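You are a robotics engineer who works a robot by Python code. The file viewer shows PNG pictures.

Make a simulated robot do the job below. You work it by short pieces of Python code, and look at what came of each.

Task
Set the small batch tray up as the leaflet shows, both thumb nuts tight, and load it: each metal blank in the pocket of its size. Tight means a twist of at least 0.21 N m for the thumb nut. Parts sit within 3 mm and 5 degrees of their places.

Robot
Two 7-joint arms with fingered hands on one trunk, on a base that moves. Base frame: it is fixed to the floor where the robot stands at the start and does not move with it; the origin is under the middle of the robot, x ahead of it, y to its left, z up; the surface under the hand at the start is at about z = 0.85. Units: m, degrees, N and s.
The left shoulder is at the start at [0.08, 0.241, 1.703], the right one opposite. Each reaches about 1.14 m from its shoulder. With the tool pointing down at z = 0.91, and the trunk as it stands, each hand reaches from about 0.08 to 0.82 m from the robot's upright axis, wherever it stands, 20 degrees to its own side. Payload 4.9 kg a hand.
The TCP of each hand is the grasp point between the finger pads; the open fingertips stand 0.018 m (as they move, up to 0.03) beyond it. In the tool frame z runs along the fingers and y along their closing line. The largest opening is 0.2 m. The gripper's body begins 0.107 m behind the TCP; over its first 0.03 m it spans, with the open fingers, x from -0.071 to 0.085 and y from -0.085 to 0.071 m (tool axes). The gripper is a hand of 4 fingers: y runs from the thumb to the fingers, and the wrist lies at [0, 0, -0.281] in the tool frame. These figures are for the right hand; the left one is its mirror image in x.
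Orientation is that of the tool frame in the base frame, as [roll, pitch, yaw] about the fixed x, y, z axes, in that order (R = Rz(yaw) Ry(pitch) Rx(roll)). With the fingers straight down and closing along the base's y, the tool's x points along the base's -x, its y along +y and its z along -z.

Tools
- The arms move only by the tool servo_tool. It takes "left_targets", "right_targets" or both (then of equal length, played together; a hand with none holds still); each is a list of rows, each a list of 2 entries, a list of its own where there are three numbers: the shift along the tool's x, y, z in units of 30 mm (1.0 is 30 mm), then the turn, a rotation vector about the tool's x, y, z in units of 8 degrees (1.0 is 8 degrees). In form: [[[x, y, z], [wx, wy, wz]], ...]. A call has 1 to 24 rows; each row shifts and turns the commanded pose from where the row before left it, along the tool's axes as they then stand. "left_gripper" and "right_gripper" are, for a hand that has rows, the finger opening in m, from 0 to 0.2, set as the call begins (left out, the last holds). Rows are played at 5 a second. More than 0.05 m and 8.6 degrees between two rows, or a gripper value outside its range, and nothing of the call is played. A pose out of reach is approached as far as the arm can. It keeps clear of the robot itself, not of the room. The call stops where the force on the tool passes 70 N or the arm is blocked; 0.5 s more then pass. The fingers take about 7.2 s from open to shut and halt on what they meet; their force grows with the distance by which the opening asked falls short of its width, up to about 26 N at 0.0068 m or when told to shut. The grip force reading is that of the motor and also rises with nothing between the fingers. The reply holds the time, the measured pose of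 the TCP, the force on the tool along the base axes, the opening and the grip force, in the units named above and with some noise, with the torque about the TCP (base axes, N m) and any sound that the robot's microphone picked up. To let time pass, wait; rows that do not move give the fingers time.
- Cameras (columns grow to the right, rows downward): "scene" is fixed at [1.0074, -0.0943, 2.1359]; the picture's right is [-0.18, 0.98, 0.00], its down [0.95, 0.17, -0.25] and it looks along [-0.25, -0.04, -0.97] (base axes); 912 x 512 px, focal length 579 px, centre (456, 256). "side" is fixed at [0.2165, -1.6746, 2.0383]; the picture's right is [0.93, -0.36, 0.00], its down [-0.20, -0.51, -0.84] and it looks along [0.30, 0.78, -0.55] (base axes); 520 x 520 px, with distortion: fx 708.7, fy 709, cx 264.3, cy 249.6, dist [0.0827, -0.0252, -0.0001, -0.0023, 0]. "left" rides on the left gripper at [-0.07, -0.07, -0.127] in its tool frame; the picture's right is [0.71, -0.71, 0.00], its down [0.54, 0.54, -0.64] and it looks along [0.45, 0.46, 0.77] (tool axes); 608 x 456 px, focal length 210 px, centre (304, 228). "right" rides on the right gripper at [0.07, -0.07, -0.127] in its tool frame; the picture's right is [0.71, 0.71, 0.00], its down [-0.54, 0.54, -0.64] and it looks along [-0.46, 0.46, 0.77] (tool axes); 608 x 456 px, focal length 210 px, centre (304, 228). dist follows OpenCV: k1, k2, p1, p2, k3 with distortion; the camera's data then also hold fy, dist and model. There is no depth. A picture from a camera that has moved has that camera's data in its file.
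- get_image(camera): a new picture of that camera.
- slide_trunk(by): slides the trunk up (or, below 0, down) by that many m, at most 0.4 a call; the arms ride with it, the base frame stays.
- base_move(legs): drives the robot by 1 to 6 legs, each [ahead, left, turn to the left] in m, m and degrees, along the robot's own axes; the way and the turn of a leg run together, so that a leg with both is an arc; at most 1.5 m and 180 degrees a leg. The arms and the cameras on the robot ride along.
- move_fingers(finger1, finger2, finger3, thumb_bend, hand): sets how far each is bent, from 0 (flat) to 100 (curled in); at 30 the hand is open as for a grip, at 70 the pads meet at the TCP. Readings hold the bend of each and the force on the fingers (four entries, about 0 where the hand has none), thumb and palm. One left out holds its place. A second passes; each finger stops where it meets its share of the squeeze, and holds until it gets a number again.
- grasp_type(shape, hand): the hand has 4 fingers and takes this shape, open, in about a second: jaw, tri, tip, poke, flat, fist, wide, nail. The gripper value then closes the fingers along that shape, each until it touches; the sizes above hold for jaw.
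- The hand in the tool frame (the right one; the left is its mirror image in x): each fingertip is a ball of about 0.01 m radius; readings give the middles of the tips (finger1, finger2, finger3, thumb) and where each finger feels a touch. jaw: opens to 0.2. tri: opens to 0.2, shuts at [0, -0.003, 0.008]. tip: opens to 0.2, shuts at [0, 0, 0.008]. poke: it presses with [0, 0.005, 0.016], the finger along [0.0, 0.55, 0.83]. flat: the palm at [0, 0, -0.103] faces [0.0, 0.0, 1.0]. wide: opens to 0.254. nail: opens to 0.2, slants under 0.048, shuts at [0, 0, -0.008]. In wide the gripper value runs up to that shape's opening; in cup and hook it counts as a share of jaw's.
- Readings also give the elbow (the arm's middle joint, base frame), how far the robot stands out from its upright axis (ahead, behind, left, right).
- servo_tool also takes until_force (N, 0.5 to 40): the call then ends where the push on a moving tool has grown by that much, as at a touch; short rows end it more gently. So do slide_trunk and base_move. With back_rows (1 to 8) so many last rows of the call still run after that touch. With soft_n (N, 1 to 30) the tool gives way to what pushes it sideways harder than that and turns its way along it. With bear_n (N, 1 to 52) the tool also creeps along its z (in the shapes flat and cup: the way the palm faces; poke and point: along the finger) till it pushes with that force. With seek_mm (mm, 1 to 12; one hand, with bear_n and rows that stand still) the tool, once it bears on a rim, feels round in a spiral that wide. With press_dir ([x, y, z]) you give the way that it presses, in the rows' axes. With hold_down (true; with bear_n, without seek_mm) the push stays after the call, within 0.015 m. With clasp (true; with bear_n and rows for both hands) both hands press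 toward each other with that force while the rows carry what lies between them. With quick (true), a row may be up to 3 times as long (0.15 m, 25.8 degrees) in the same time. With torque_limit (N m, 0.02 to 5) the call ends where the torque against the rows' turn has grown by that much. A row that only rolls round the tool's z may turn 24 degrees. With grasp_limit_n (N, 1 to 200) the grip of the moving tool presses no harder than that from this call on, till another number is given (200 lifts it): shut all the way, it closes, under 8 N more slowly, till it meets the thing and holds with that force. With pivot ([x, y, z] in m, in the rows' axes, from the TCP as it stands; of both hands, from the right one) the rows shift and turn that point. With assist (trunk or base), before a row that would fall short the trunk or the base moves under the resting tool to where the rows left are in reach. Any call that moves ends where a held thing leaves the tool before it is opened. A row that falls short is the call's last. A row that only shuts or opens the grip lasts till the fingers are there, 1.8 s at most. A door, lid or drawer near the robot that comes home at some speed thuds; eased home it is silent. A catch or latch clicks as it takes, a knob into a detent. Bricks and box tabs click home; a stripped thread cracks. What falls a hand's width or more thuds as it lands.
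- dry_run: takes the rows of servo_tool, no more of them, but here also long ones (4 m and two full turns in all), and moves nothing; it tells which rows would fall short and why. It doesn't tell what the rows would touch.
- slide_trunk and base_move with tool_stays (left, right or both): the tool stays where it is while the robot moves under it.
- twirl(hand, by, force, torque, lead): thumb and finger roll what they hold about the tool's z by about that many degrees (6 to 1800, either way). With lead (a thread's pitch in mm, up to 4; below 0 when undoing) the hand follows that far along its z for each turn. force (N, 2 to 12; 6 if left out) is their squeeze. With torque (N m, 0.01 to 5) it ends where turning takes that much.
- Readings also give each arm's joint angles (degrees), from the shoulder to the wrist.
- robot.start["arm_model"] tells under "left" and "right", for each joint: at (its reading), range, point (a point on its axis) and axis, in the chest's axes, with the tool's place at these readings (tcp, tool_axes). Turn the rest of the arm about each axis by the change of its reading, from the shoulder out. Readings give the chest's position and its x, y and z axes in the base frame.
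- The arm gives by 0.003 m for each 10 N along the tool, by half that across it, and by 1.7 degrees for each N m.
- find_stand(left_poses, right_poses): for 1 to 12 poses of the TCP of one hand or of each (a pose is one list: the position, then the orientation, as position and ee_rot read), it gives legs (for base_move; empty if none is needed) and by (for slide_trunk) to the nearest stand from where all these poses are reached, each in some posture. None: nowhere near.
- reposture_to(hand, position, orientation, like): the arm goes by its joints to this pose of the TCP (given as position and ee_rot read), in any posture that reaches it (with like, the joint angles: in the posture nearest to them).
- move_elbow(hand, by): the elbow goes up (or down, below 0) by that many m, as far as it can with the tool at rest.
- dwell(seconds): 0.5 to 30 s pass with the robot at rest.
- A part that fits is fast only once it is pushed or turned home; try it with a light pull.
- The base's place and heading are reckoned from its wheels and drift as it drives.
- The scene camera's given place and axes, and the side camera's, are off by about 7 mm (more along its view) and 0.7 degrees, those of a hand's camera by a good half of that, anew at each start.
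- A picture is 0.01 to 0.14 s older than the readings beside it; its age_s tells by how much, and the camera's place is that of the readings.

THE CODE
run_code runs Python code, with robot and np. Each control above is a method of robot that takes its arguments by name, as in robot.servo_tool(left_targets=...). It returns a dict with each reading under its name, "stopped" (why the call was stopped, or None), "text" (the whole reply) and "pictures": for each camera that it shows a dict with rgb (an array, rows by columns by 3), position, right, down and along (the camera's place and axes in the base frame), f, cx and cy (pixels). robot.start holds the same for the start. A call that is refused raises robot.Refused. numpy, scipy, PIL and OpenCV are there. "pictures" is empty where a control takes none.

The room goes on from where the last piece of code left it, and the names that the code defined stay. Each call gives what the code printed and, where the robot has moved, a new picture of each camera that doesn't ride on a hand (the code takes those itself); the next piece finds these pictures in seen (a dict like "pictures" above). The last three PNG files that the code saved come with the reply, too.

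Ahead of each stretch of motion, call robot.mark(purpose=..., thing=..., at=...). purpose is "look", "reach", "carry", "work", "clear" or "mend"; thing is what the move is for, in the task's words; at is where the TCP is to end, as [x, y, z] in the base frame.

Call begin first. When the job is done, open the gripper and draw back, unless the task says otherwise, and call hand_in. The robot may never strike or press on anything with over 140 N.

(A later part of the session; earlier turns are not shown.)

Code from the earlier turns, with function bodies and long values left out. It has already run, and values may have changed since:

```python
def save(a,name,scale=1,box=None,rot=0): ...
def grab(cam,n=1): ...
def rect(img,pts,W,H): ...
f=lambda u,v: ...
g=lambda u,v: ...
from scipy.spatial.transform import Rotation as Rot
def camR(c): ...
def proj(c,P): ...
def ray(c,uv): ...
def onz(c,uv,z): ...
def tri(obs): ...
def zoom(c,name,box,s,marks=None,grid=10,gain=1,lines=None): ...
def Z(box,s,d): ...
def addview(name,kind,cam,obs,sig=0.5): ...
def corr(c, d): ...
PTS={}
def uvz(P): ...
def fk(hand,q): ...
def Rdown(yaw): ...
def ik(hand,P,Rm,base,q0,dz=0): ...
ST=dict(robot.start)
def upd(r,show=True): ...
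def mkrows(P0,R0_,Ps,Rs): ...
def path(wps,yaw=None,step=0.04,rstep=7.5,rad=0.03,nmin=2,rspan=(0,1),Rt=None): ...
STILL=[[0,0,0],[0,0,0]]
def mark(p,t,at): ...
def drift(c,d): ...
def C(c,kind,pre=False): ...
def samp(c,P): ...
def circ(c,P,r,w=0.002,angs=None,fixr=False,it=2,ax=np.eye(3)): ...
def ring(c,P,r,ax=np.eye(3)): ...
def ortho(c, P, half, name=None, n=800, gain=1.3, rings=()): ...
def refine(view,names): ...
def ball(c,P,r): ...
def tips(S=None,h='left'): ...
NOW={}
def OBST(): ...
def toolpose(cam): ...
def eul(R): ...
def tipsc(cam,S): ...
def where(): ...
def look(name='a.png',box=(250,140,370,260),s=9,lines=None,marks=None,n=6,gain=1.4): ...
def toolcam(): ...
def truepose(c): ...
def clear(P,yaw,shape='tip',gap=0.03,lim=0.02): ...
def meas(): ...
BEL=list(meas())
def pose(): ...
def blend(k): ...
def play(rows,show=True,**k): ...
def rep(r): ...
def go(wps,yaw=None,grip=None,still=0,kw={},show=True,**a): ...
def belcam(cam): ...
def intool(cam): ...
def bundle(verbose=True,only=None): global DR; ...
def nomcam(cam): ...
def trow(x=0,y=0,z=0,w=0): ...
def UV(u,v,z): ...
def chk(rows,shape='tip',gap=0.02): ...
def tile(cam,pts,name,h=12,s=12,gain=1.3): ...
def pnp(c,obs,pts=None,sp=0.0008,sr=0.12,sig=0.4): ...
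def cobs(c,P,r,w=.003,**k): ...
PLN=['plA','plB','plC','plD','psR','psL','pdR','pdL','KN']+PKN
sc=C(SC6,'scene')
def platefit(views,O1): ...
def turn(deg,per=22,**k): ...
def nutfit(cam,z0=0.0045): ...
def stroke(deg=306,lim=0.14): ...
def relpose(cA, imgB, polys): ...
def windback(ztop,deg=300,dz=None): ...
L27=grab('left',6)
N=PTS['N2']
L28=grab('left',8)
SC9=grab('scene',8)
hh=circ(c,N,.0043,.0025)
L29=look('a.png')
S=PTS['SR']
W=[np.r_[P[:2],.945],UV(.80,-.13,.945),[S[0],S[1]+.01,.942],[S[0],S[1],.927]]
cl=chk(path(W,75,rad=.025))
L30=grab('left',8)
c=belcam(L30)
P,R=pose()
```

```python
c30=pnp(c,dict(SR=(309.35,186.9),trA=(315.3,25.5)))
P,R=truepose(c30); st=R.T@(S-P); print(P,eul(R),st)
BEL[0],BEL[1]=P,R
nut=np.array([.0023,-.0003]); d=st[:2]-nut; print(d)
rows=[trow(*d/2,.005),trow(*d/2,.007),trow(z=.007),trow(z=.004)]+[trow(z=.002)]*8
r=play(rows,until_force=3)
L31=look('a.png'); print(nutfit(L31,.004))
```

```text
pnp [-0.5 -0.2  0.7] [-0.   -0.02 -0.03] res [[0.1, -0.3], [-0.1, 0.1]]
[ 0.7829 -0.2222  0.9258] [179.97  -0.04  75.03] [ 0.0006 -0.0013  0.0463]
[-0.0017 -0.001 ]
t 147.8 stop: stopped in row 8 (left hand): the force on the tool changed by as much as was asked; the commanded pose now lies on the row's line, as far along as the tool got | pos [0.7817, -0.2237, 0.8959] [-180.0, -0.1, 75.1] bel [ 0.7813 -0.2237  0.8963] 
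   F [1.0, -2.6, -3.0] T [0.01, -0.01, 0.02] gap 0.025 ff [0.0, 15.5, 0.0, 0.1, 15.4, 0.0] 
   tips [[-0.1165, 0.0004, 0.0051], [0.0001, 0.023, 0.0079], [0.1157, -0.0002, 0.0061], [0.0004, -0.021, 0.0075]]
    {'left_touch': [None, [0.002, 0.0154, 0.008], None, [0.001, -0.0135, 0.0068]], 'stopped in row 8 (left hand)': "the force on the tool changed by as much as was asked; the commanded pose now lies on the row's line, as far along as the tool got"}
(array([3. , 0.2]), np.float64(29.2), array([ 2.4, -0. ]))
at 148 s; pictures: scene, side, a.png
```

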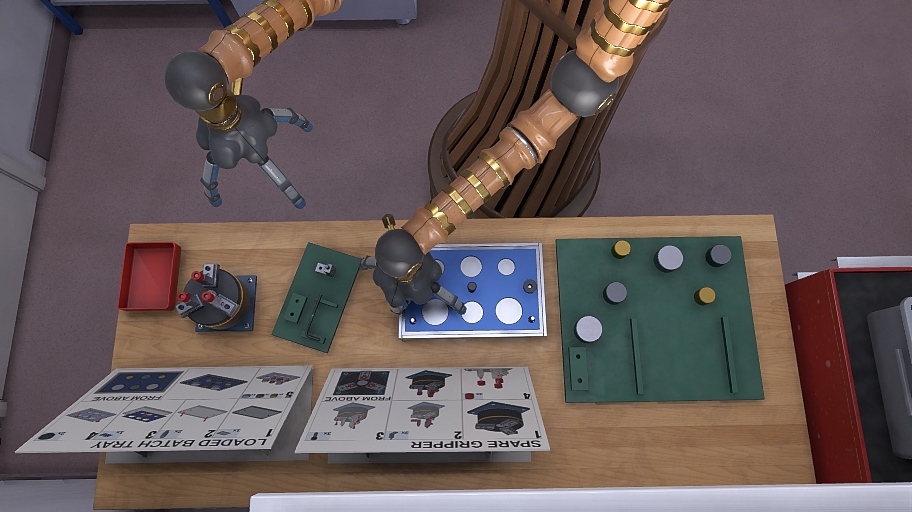

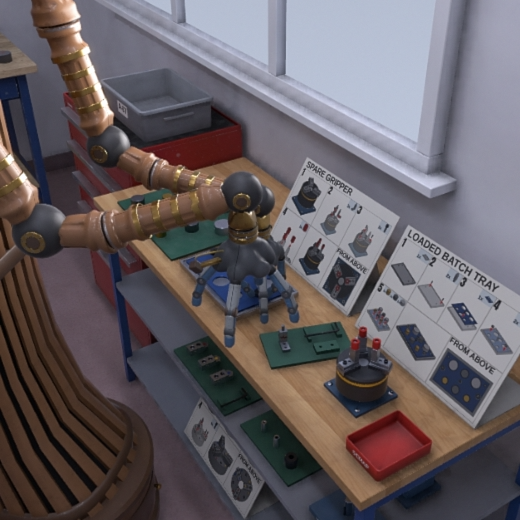

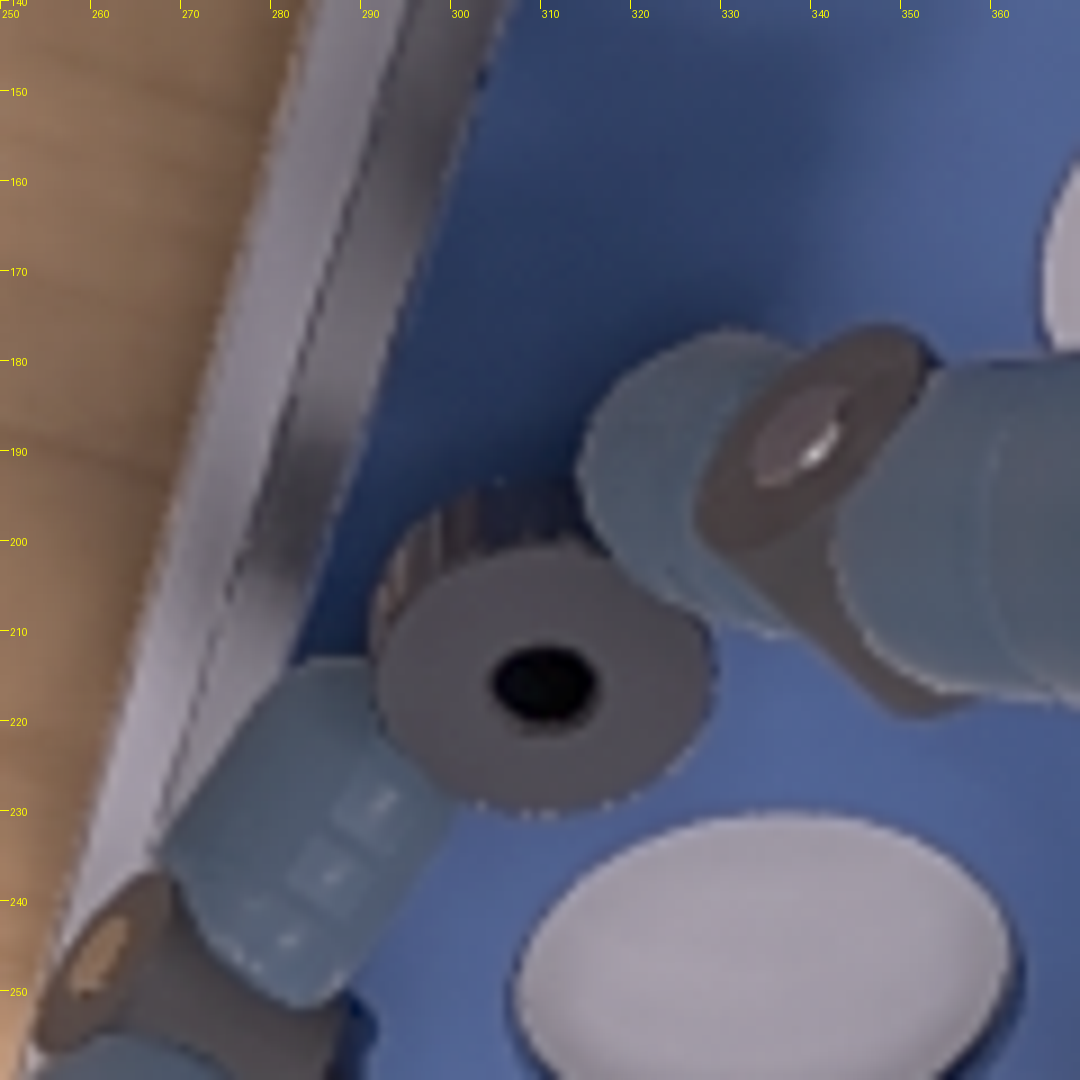

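```python
mark('work','thumb nut',[S[0],S[1],0.892])
rows=[trow(w=4)]+turn(64,8)+[trow(w=4)]
print(chk(rows))
r=play(rows,bear_n=3,torque_limit=0.15,pivot=[0.002,0.0,0])
L32=look('a.png'); print(nutfit(L32,.004))
print(ST['left_joint angles'],ST["left joints allow a turn about the tool's z of"])
```

```text
{'rim': 0.008}
t 150.2 stop: None | pos [0.7792, -0.2206, 0.8947] [-179.7, 0.1, 3.0] bel [ 0.7794 -0.2213  0.8947] 
   F [-2.3, -0.2, 2.6] T [-0.01, 0.01, 0.05] gap 0.0253 ff [0.0, 16.5, 0.0, 0.0, 17.5, 0.0] 
   tips [[-0.1165, 0.0004, 0.0051], [0.0011, 0.0207, 0.008], [0.1157, -0.0002, 0.0061], [0.0004, -0.021, 0.0075]]
    {'left_touch': [None, [0.0019, 0.0153, 0.0079], None, [0.0016, -0.0142, 0.0067]]}
(array([3.3, 0.7]), np.float64(29.0), array([2.9, 0.4]))
[-5.7, 9.6, 2.3, 73.5, -0.6, -83.3, -47.2] [130.0, -220.0]
at 150 s; pictures: scene, side, a.png
```

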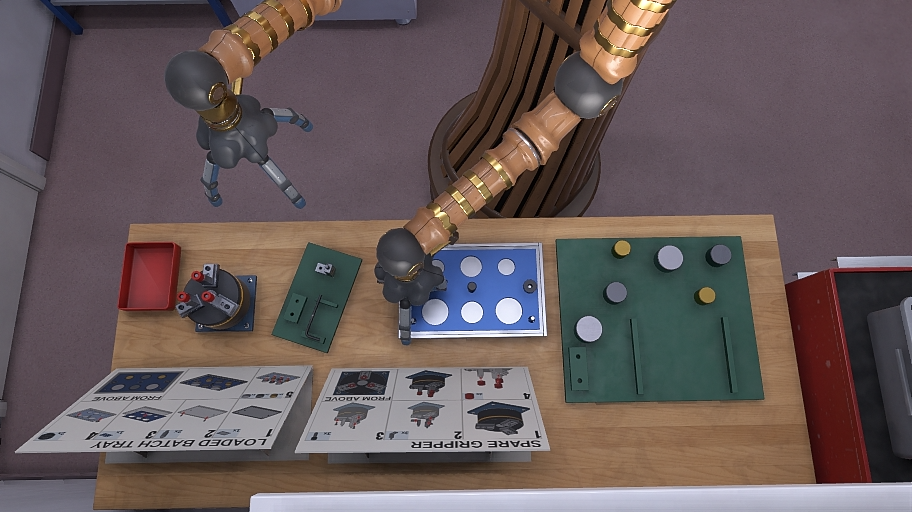

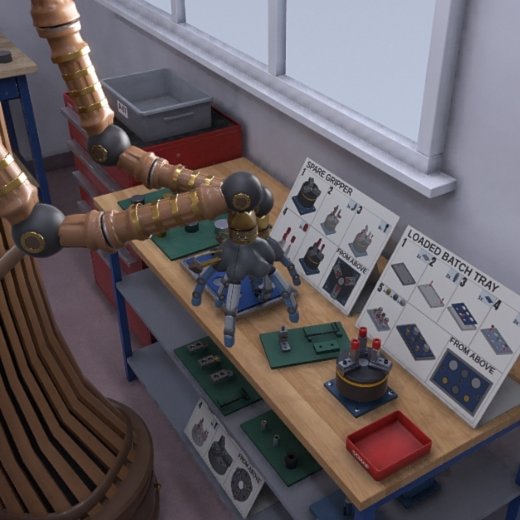

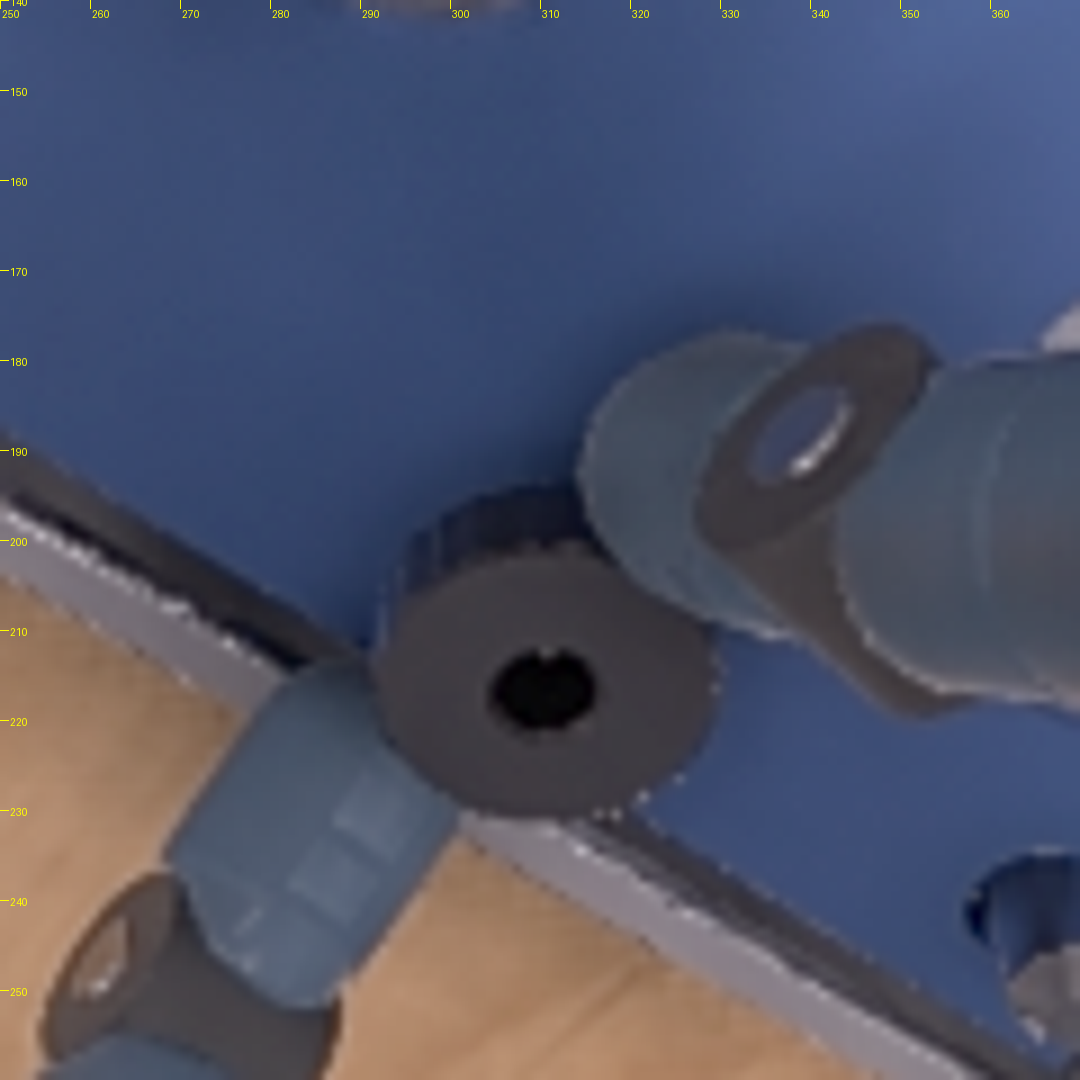

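```python
r=play([trow(z=-.0014)]*2+[STILL]*2)
if r['left_mean force'][2]<-1.2:
    r=play([STILL,STILL,trow(x=.001,z=-.0005),trow(x=.001,z=-.0005)],left_gripper=0.034); blend(1)
    L33=look('a.png'); print(nutfit(L33,BEL[0][2]-0.893))
    r=upd(robot.twirl(hand='left',by=45,force=6,torque=0.1,lead=1.25),False); blend(1); rep(r)
    print(ST['left_joint angles'])
    L34=look('b.png'); print(nutfit(L34,BEL[0][2]-0.893))
```

```text
t 151.0 stop: None | pos [0.7787, -0.2209, 0.8955] [-179.6, 0.2, 3.0] bel [ 0.7794 -0.2214  0.8969] 
   F [-2.3, 0.8, -2.5] T [-0.02, 0.03, 0.03] gap 0.0254 ff [0.1, 15.2, 0.0, 0.1, 17.1, 0.0] 
   tips [[-0.1165, 0.0004, 0.0051], [-0.0002, 0.0201, 0.0081], [0.1157, -0.0002, 0.0061], [0.0004, -0.021, 0.0075]]
    {'left_mean force': [-2.34, 0.59, -2.05], 'left_touch': [None, [0.003, 0.0146, 0.0082], None, [0.0022, -0.0151, 0.0071]]}
t 152.9 stop: None | pos [0.7823, -0.2206, 0.8983] [-179.6, 0.1, 3.1] bel [ 0.7818 -0.2212  0.898 ] 
   F [0.4, 0.4, -0.1] T [0.02, 0.0, -0.02] gap 0.0325 ff [0.0, 0.0, 0.0, 0.0, 0.0, 0.1] 
   tips [[-0.1461, -0.0005, -0.0137], [0.0005, 0.0259, 0.0074], [0.146, 0.0001, -0.0131], [-0.0001, -0.0274, 0.0075]]
(array([-0.7,  0.2]), np.float64(30.2), array([-0.6, -0.2]))
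t 157.8 stop: None | pos [0.7821, -0.2206, 0.8981] [-179.9, 0.5, -41.8] bel [ 0.7819 -0.2208  0.8978] 
   F [-0.2, 0.2, 0.3] T [0.03, -0.01, 0.0] gap 0.0342 ff [0.1, 0.0, 0.0, 0.0, 0.0, 0.0] 
   tips [[-0.1404, 0.0007, -0.0083], [0.0002, 0.0274, 0.008], [0.141, 0.0003, -0.0097], [-0.0001, -0.0274, 0.0075]]
    {'left_mean force': [0.26, -0.23, 0.13], 'fingers rolled': 45.0, 'strokes': 1}
[-2.0, 9.8, -1.9, 73.7, 0.2, -83.7, -91.5]
(array([-0. , -0.6]), np.float64(29.8), array([-0.5, -0.6]))
at 158 s; pictures: scene, side, a.png, b.png
```

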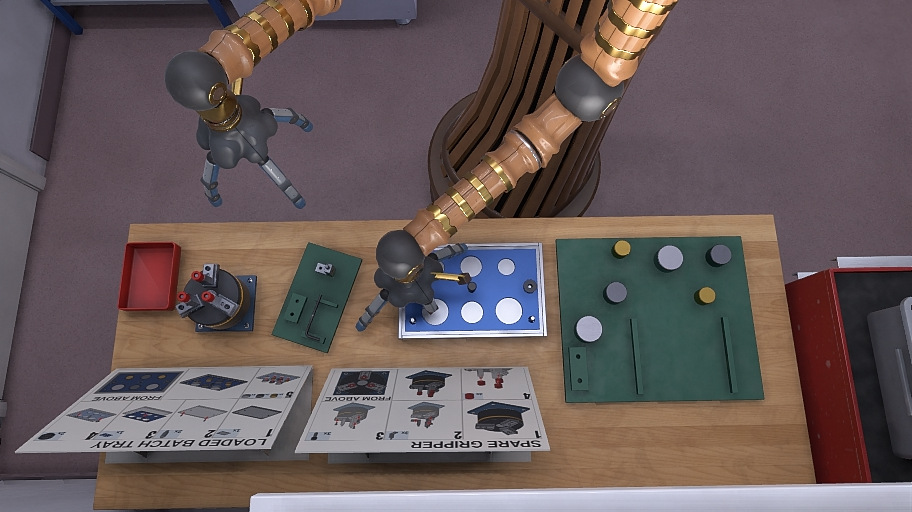

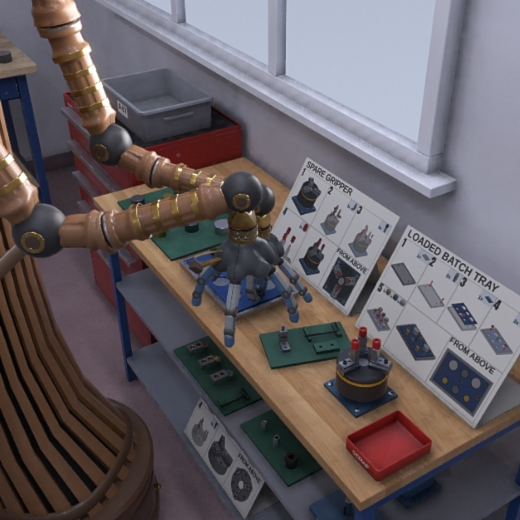

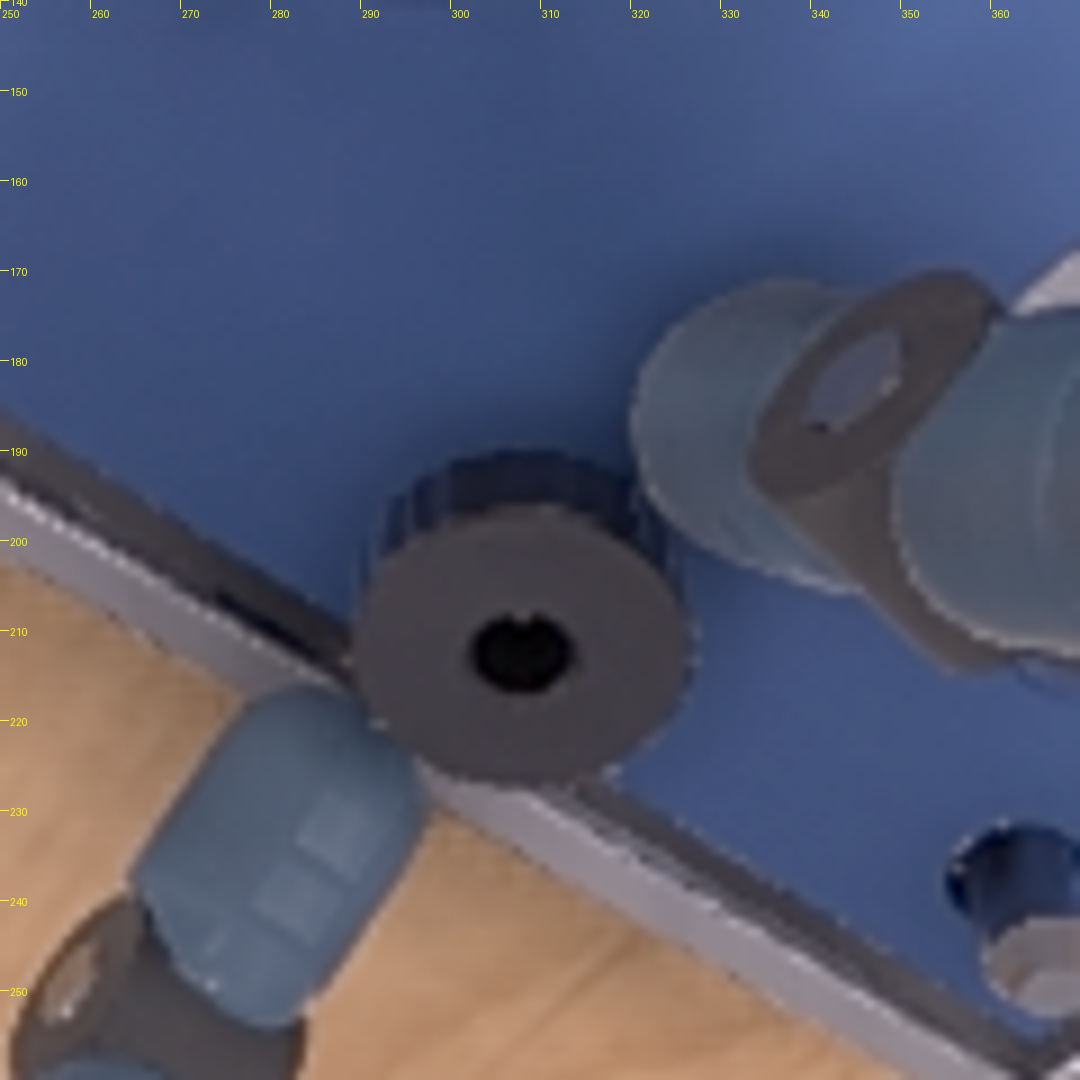

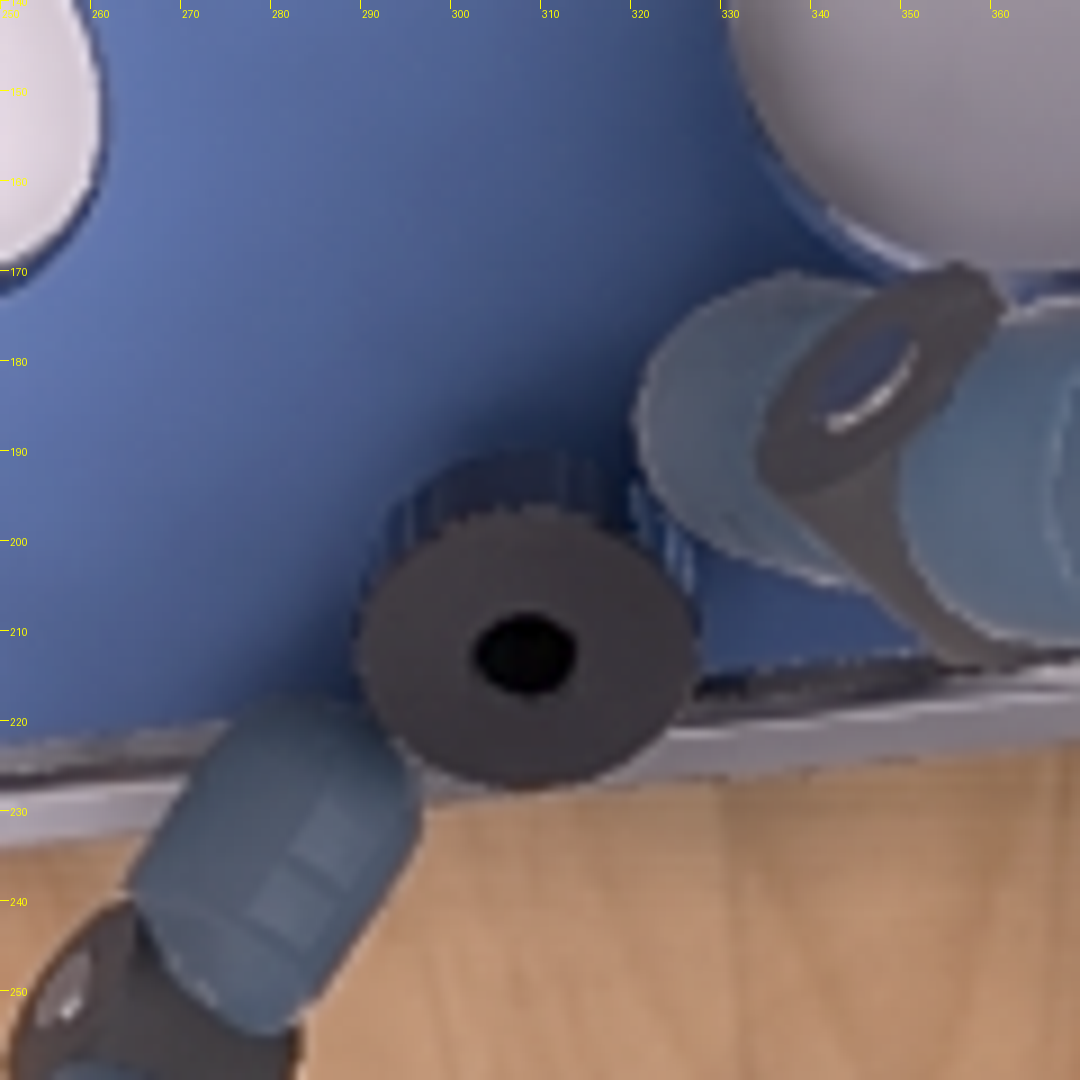

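```python
play([trow(z=-.006,w=-6),trow(z=-.009,w=-8.4),trow(z=-.009,w=-8.4)]+turn(-67,23),show=False)
upd(robot.grasp_type(shape='jaw',hand='left'),False); rep(ST)
P,R=pose(); R1=Rdown(180)
rv=Rot.from_matrix(R.T@R1).as_rotvec(); n=16
Pe=np.r_[0.7818,-0.2211,0.8968]
fr=np.r_[[0]*11,.12,.35,.62,.86,1]
r=play(mkrows(P,R,[P+(Pe-P)*f for f in fr],[R@Rot.from_rotvec(rv*(i+1)/n).as_matrix() for i in range(n)]),left_gripper=0.037,grasp_limit_n=12)
print(ST['left_joint angles'],ST["left joints allow a turn about the tool's z of"])
L35=look('a.png'); print(nutfit(L35,.004))
```

```text
t 160.4 stop: None | pos [0.7825, -0.2202, 0.9212] [-179.7, -0.3, 47.9] bel [ 0.7824 -0.221   0.9216] 
   F [0.1, -0.2, -0.4] T [0.03, -0.02, 0.02] gap 0.1891 ff [0.0, 0.0, 0.0, 0.0, 0.0, 0.1] 
   tips [[-0.1107, -0.0002, 0.0077], [-0.0003, 0.1085, 0.0092], [0.1114, -0.0001, 0.0082], [-0.0001, -0.1069, 0.009]]
    {'left_touch': [None, [0.003, 0.0146, 0.0082], None, [0.0022, -0.0151, 0.0071]], 'left_mean force': [0.26, -0.23, 0.13], 'stopped in row 11 (left hand)': "the force on the tool changed by as much as was asked; the commanded pose now lies on the row's line, as far along as the tool got", 'heard': 'snap', 'stopped in row 9 (left hand)': "the force on the tool changed by as much as was asked; the commanded pose now lies on the row's line, as far along as the tool got", 'stopped in row 15 (left hand)': "the force on the tool changed by as much as was asked; the commanded pose now lies on the row's line, as far along as the tool got", 'stopped in row 16 (left hand)': 'the torque grew by the amount asked; the commanded pose is now the measured one', 'stopped in row 7 (left hand)': 'the torque grew by the amount asked; the commanded pose is now the measured one', 'stopped in row 8 (left hand)':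 "the force on the tool changed by as much as was asked; the commanded pose now lies on the row's line, as far along as the tool got", 'fingers rolled': 45.0, 'strokes': 1}
t 164.2 stop: None | pos [0.7814, -0.2221, 0.8974] [179.8, 0.2, -180.0] bel [ 0.7817 -0.2214  0.897 ] 
   F [0.7, -0.2, -0.8] T [-0.01, 0.0, 0.02] gap 0.0388 ff [0.0, 0.0, 0.0, 0.1, 0.0, 0.0] 
   tips [[-0.0282, 0.0011, 0.0079], [-0.0003, 0.0282, 0.0069], [0.0272, 0.0004, 0.0083], [-0.0003, -0.0294, 0.0082]]
[-16.8, 9.7, 16.0, 74.1, -2.9, -83.1, 127.8] [300.0, -40.0]
(array([-1.3, -0.6]), np.float64(29.7), array([-1.7, -0.3]))
at 164 s; pictures: scene, side, a.png
```

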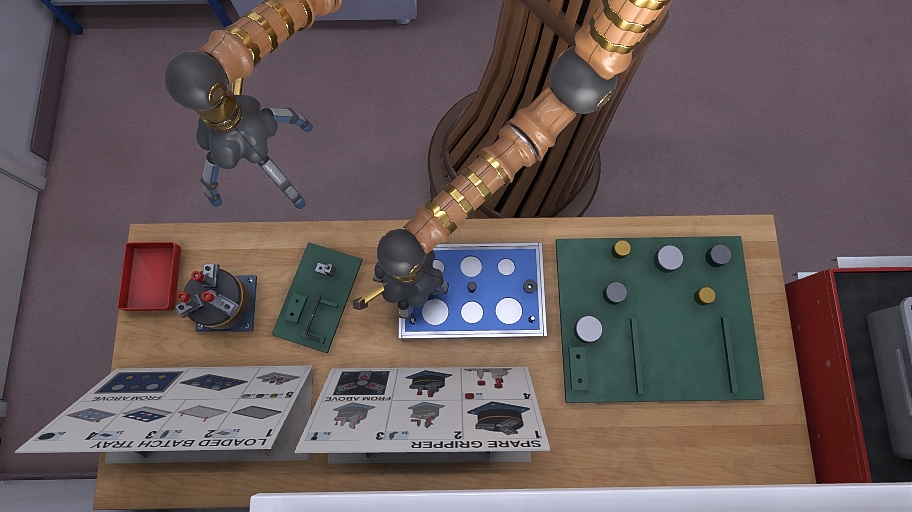

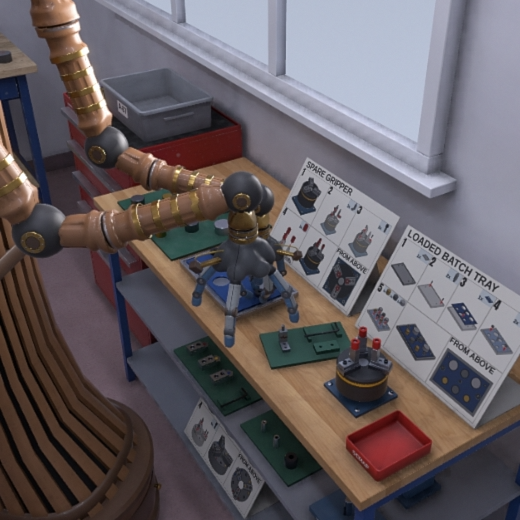

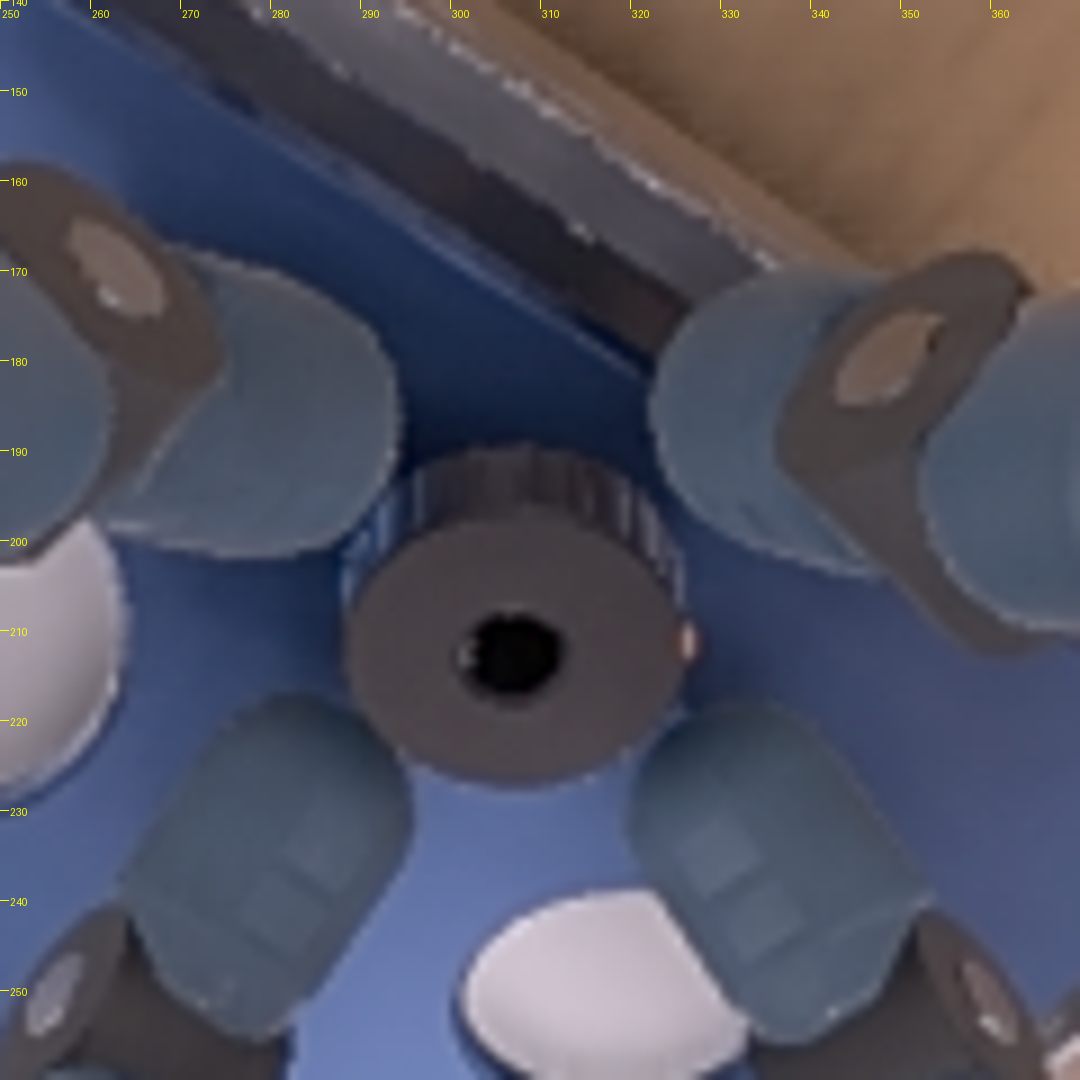

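```python
def stroke(deg=300,lim=0.12,per=20.5,grip=12):
    play([STILL],show=False,left_gripper=0.0,grasp_limit_n=grip)
    print(' shut: F',ST['left_ft_force'],ST['left_finger forces'])
    y0=ST['left_ee_rot'][2]
    r=play([trow(w=10)]+turn(deg-20,per)+[trow(w=10)],torque_limit=lim)
    print(' turned',(y0-r['left_ee_rot'][2])%360,ST['left_joint angles'])
    return r
ztop=0.8930
r=stroke(285); ztop-=1.25e-3*285/360
for i in range(3):
    if r['stopped']: break
    windback(ztop+.0004,295); r=stroke(295,per=20.5 if i<2 else 14,grip=12 if i<2 else 8); ztop-=1.25e-3*295/360
print(ztop)
L36=look('a.png'); N36=nomcam(L36); c=belcam(L36)
zoom(c,'b.png',(0,0,608,456),2,marks=proj(c,np.array([PTS[n] for n in PTS if n not in PLN])),gain=1.2,grid=50)
```

```text
shut: F [0.9, -0.8, -0.6] [8.2, 7.2, 7.0, 0.1, 8.1, 0.1]
t 169.0 stop: None | pos [0.7817, -0.221, 0.8963] [-179.7, 0.1, -105.3] bel [ 0.7815 -0.2212  0.8967] 
   F [1.4, -0.9, -0.2] T [-0.01, -0.02, 0.01] gap 0.0254 ff [10.5, 9.8, 9.8, 0.0, 11.4, 0.0] 
   tips [[-0.0215, 0.0001, 0.0079], [0.0005, 0.022, 0.0067], [0.0221, 0.0004, 0.0066], [-0.0002, -0.0215, 0.0076]]
    {'left_touch': [[-0.0134, -0.0004, 0.0082], [-0.0018, 0.0149, 0.0072], [0.0147, 0.0009, 0.0071], [0.0007, -0.0144, 0.0075]]}
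 turned 285.0 [5.3, 9.5, -10.7, 74.0, 1.6, -82.9, -153.9]
 open: nut (array([-0.4, -0.9]), np.float64(28.5), array([-0.2, -1.3])) [ 0.7815 -0.2209  0.8969]
 back: nut (array([-1.6, -1.1]), np.float64(29.2), array([-1.6, -1.3])) [ 0.7821 -0.221   0.896 ] [-15.6, 9.7, 15.0, 73.9, -2.2, -83.1, 137.6]
 shut: F [0.3, -0.3, 1.1] [9.5, 9.8, 9.9, 0.0, 10.7, 0.1]
t 178.8 stop: None | pos [0.7813, -0.2206, 0.8952] [-179.8, 0.2, -105.4] bel [ 0.7815 -0.221   0.8958] 
   F [-0.2, -1.2, -0.7] T [-0.01, -0.03, 0.06] gap 0.0256 ff [9.1, 9.2, 10.1, 0.0, 10.4, 0.1] 
   tips [[-0.022, -0.0005, 0.0078], [0.0001, 0.0211, 0.0084], [0.0209, 0.0002, 0.0085], [-0.0003, -0.0222, 0.0081]]
    {'left_touch': [[-0.015, -0.0007, 0.0081], [-0.001, 0.0148, 0.0074], [0.015, 0.0012, 0.0074], [0.0007, -0.0144, 0.0081]]}
 turned 295.0 [6.6, 9.7, -12.6, 73.8, 1.8, -82.9, -153.4]
 open: nut (array([-1.2, -1.7]), np.float64(29.0), array([-1., -1.])) [ 0.7817 -0.222   0.8962]
 back: nut (array([-0.9, -1.2]), np.float64(29.7), array([-1. , -1.3])) [ 0.7828 -0.2212  0.8953] [-14.4, 9.9, 13.7, 73.4, -2.2, -82.9, 137.8]
 shut: F [0.7, 0.1, 0.2] [6.5, 7.5, 7.1, 0.0, 7.7, 0.0]
t 189.3 stop: None | pos [0.7835, -0.2206, 0.894] [179.8, -0.1, -105.0] bel [ 0.7828 -0.2209  0.8947] 
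   F [-0.6, -1.3, -0.7] T [-0.03, -0.01, 0.02] gap 0.0262 ff [8.2, 10.3, 11.3, 0.0, 10.7, 0.1] 
   tips [[-0.0212, 0.0007, 0.0084], [0.0001, 0.0226, 0.0083], [0.0222, 0.0009, 0.0081], [0.0, -0.0212, 0.0084]]
    {'left_touch': [[-0.0135, -0.0001, 0.0078], [-0.0009, 0.0152, 0.0081], [0.0163, 0.0017, 0.0088], [0.0005, -0.0148, 0.0078]]}
 turned 294.8 [7.8, 9.9, -13.7, 73.4, 2.4, -82.9, -153.2]
 open: nut (array([ 0.2, -1. ]), np.float64(28.6), array([ 0.2, -0.8])) [ 0.7826 -0.2205  0.8945]
 back: nut (array([ 0.6, -2. ]), np.float64(29.1), array([ 0.2, -2.1])) [ 0.7836 -0.2205  0.8948] [-16.5, 10.0, 16.4, 73.6, -2.5, -82.8, 137.3]
 shut: F [0.9, -0.8, -0.2] [4.4, 5.1, 5.6, 0.0, 7.8, 0.1]
t 200.9 stop: None | pos [0.7825, -0.2186, 0.8944] [-179.8, 0.3, -105.0] bel [ 0.7834 -0.2201  0.8948] 
   F [-0.9, 3.4, -0.3] T [0.04, -0.04, 0.02] gap 0.0252 ff [6.3, 8.0, 7.5, 0.1, 8.7, 0.0] 
   tips [[-0.0202, 0.0011, 0.0076], [-0.0001, 0.0224, 0.0077], [0.0238, -0.0002, 0.0084], [-0.0008, -0.0219, 0.0082]]
    {'left_touch': [[-0.0134, 0.0008, 0.0071], [0.0023, 0.0149, 0.0083], [0.0169, -0.0012, 0.0078], [0.0015, -0.0154, 0.0079]]}
 turned 294.8 [6.2, 9.7, -11.8, 73.5, 1.7, -82.8, -153.5]
0.8889375
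at 201 s; pictures: scene, side, a.png, b.png
```

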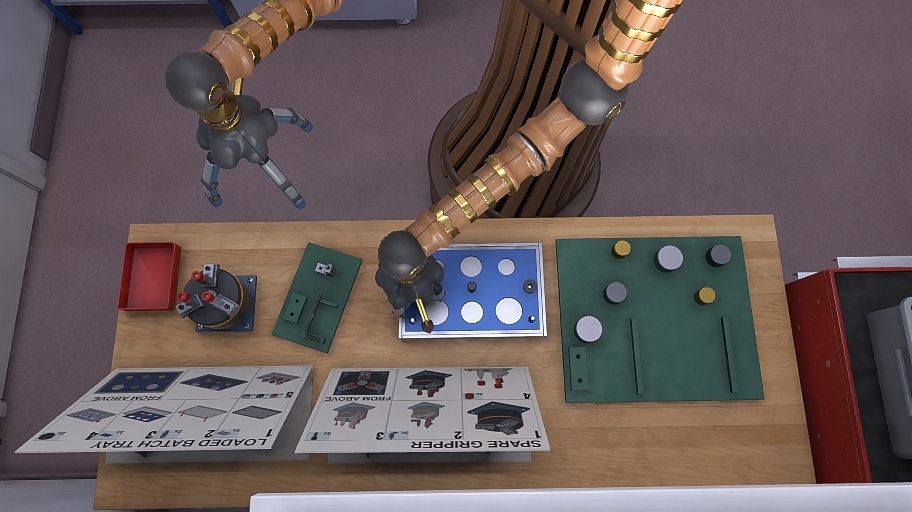

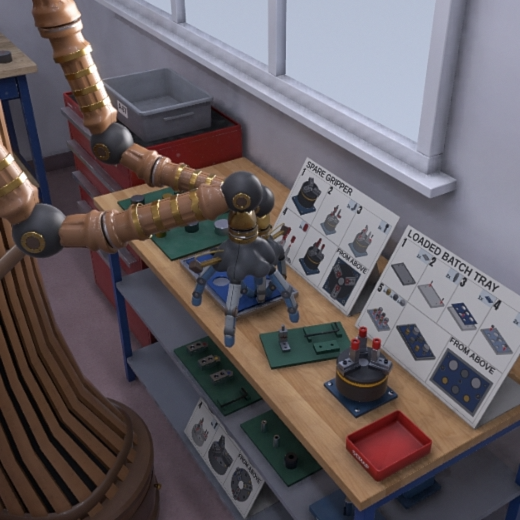

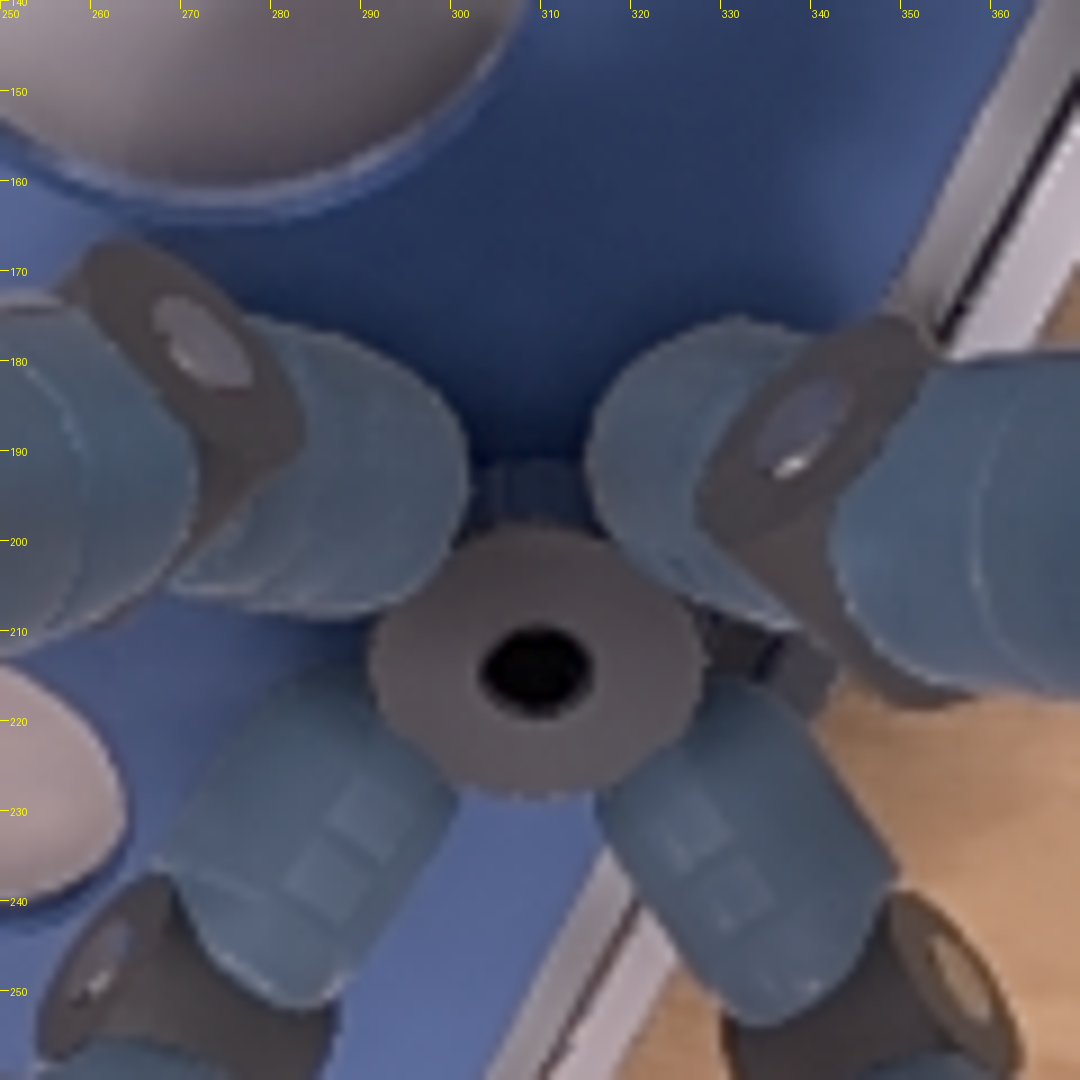

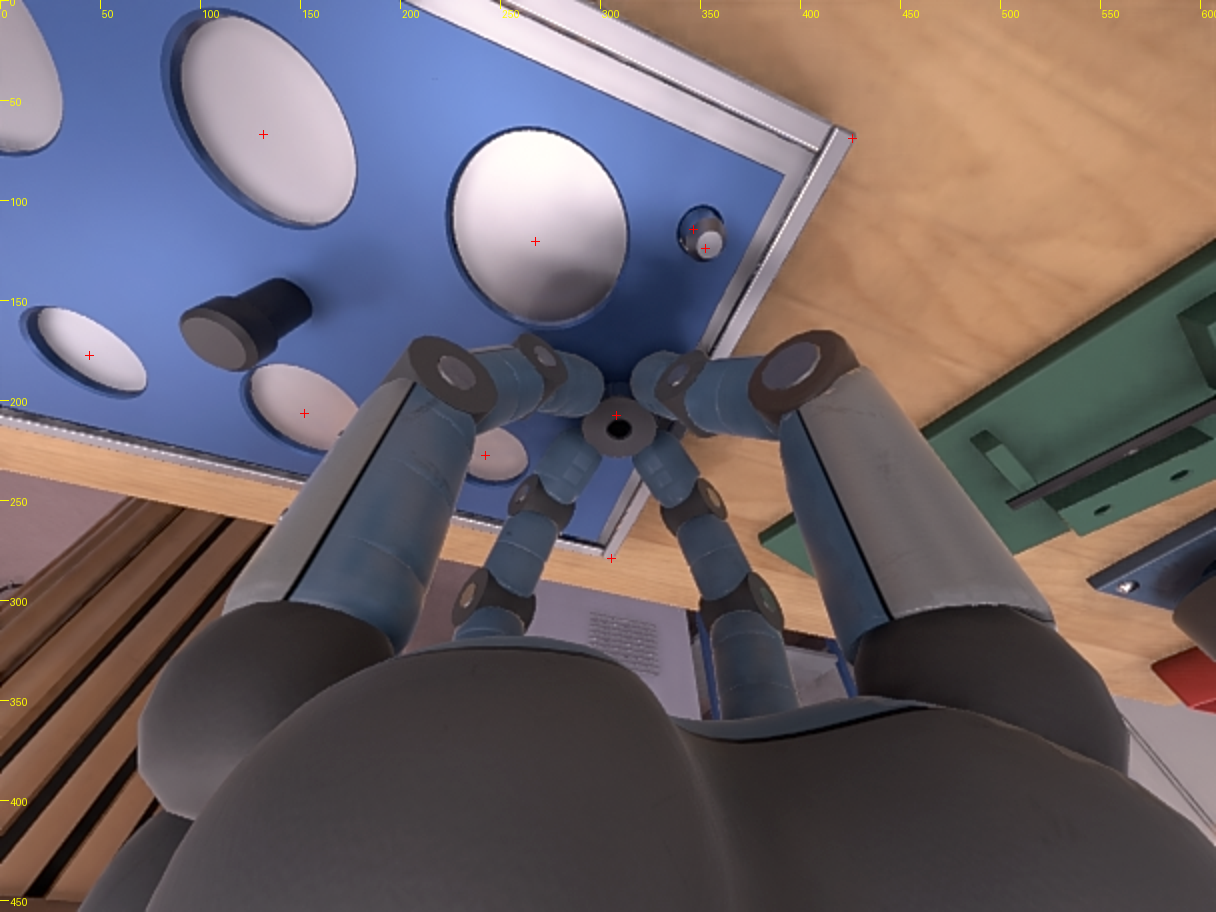

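```python
play([STILL],show=False,left_gripper=0.037); blend(0.6)
P,R=pose(); nf=nutfit(grab('left',4),P[2]-0.8888); print(' open: nut',nf,BEL[0])
d=np.r_[0.6*(nf[0]+nf[2])/2000,P[2]-0.8933]
play([trow(*d,w=-8)]+turn(-275,23.9)+[trow(w=-12)],show=False); print(nutfit(grab('left',4),.0045),BEL[0])
play([STILL],show=False,left_gripper=0.0,grasp_limit_n=10)
y0=ST['left_ee_rot'][2]
r=play([trow(w=10)]+[trow(w=20)]*6+[trow(w=9.5)]*17,torque_limit=0.12)
print((y0-r['left_ee_rot'][2])%360,ST['left_joint angles'],ST["left joints allow a turn about the tool's z of"])
```

```text
open: nut (array([-0.2,  0.7]), np.float64(28.8), array([-0.,  1.])) [ 0.7825 -0.2207  0.8952]
(array([0.5, 0.2]), np.float64(29.5), array([ 0.1, -0.1])) [ 0.7826 -0.2209  0.8932]
t 211.6 stop: stopped in row 20 (left hand): the torque grew by the amount asked; the commanded pose is now the measured one | pos [0.7831, -0.2213, 0.8923] [179.9, -0.2, -47.8] bel [ 0.7824 -0.221   0.8926] 
   F [0.6, -0.2, 0.1] T [-0.05, 0.01, 0.17] gap 0.0224 ff [10.1, 11.0, 10.0, 0.0, 10.3, 0.0] 
   tips [[-0.0212, 0.0016, 0.0088], [0.0019, 0.0222, 0.009], [0.0223, 0.0, 0.0088], [0.0, -0.021, 0.008]]
    {'left_touch': [[-0.0145, 0.0002, 0.0077], [0.0007, 0.0155, 0.0098], [0.0145, 0.0001, 0.0094], [0.0018, -0.0137, 0.0089]], 'stopped in row 20 (left hand)': 'the torque grew by the amount asked; the commanded pose is now the measured one'}
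237.60000000000002 [3.2, 9.6, -8.0, 73.3, 1.4, -82.5, -96.9] [80.0, -270.0]
at 212 s; pictures: scene, side
```

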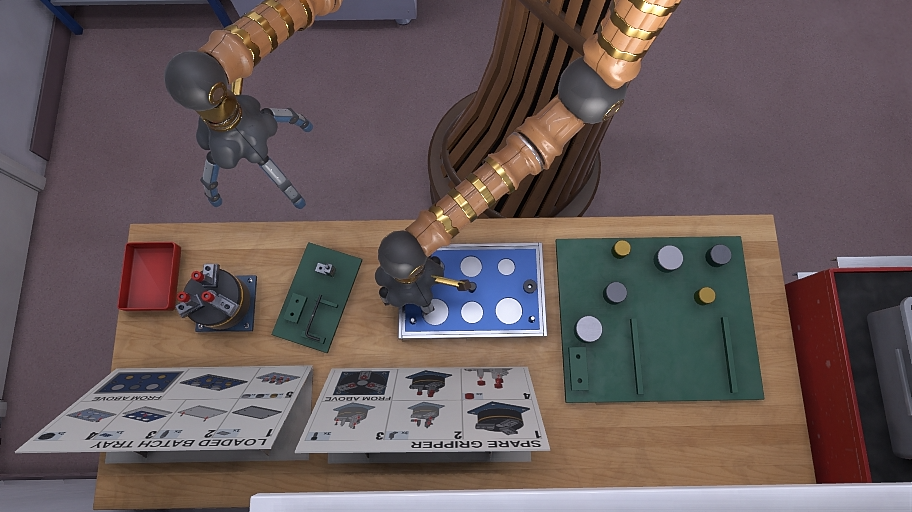

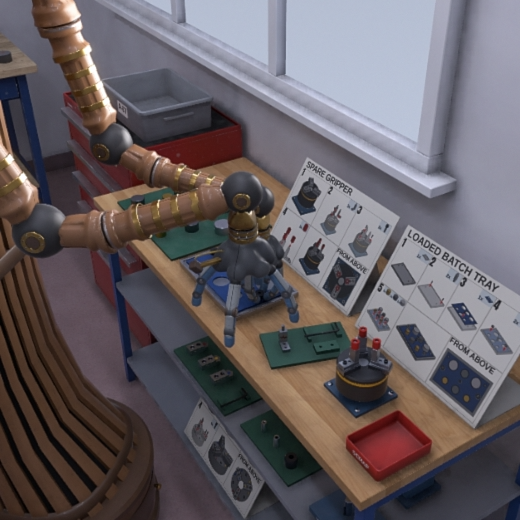

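```python
r=play([trow(w=1.3)]*14,torque_limit=0.16,grasp_limit_n=16)
```

```text
t 213.7 stop: stopped in row 5 (left hand): the torque grew by the amount asked; the commanded pose is now the measured one | pos [0.7831, -0.2214, 0.8921] [179.7, -0.3, -52.2] bel [ 0.7831 -0.2216  0.8923] 
   F [1.6, -1.9, 1.0] T [-0.05, -0.02, 0.34] gap 0.0224 ff [15.9, 16.2, 15.2, 0.1, 15.7, 0.0] 
   tips [[-0.0217, 0.0, 0.0077], [0.0014, 0.0219, 0.009], [0.0207, 0.0019, 0.0076], [0.0, -0.021, 0.008]]
    {'left_touch': [[-0.0134, 0.0004, 0.008], [0.0013, 0.0158, 0.0081], [0.0147, 0.0012, 0.0081], [0.0013, -0.0137, 0.0084]], 'stopped in row 5 (left hand)': 'the torque grew by the amount asked; the commanded pose is now the measured one'}
at 214 s; pictures: scene, side
```

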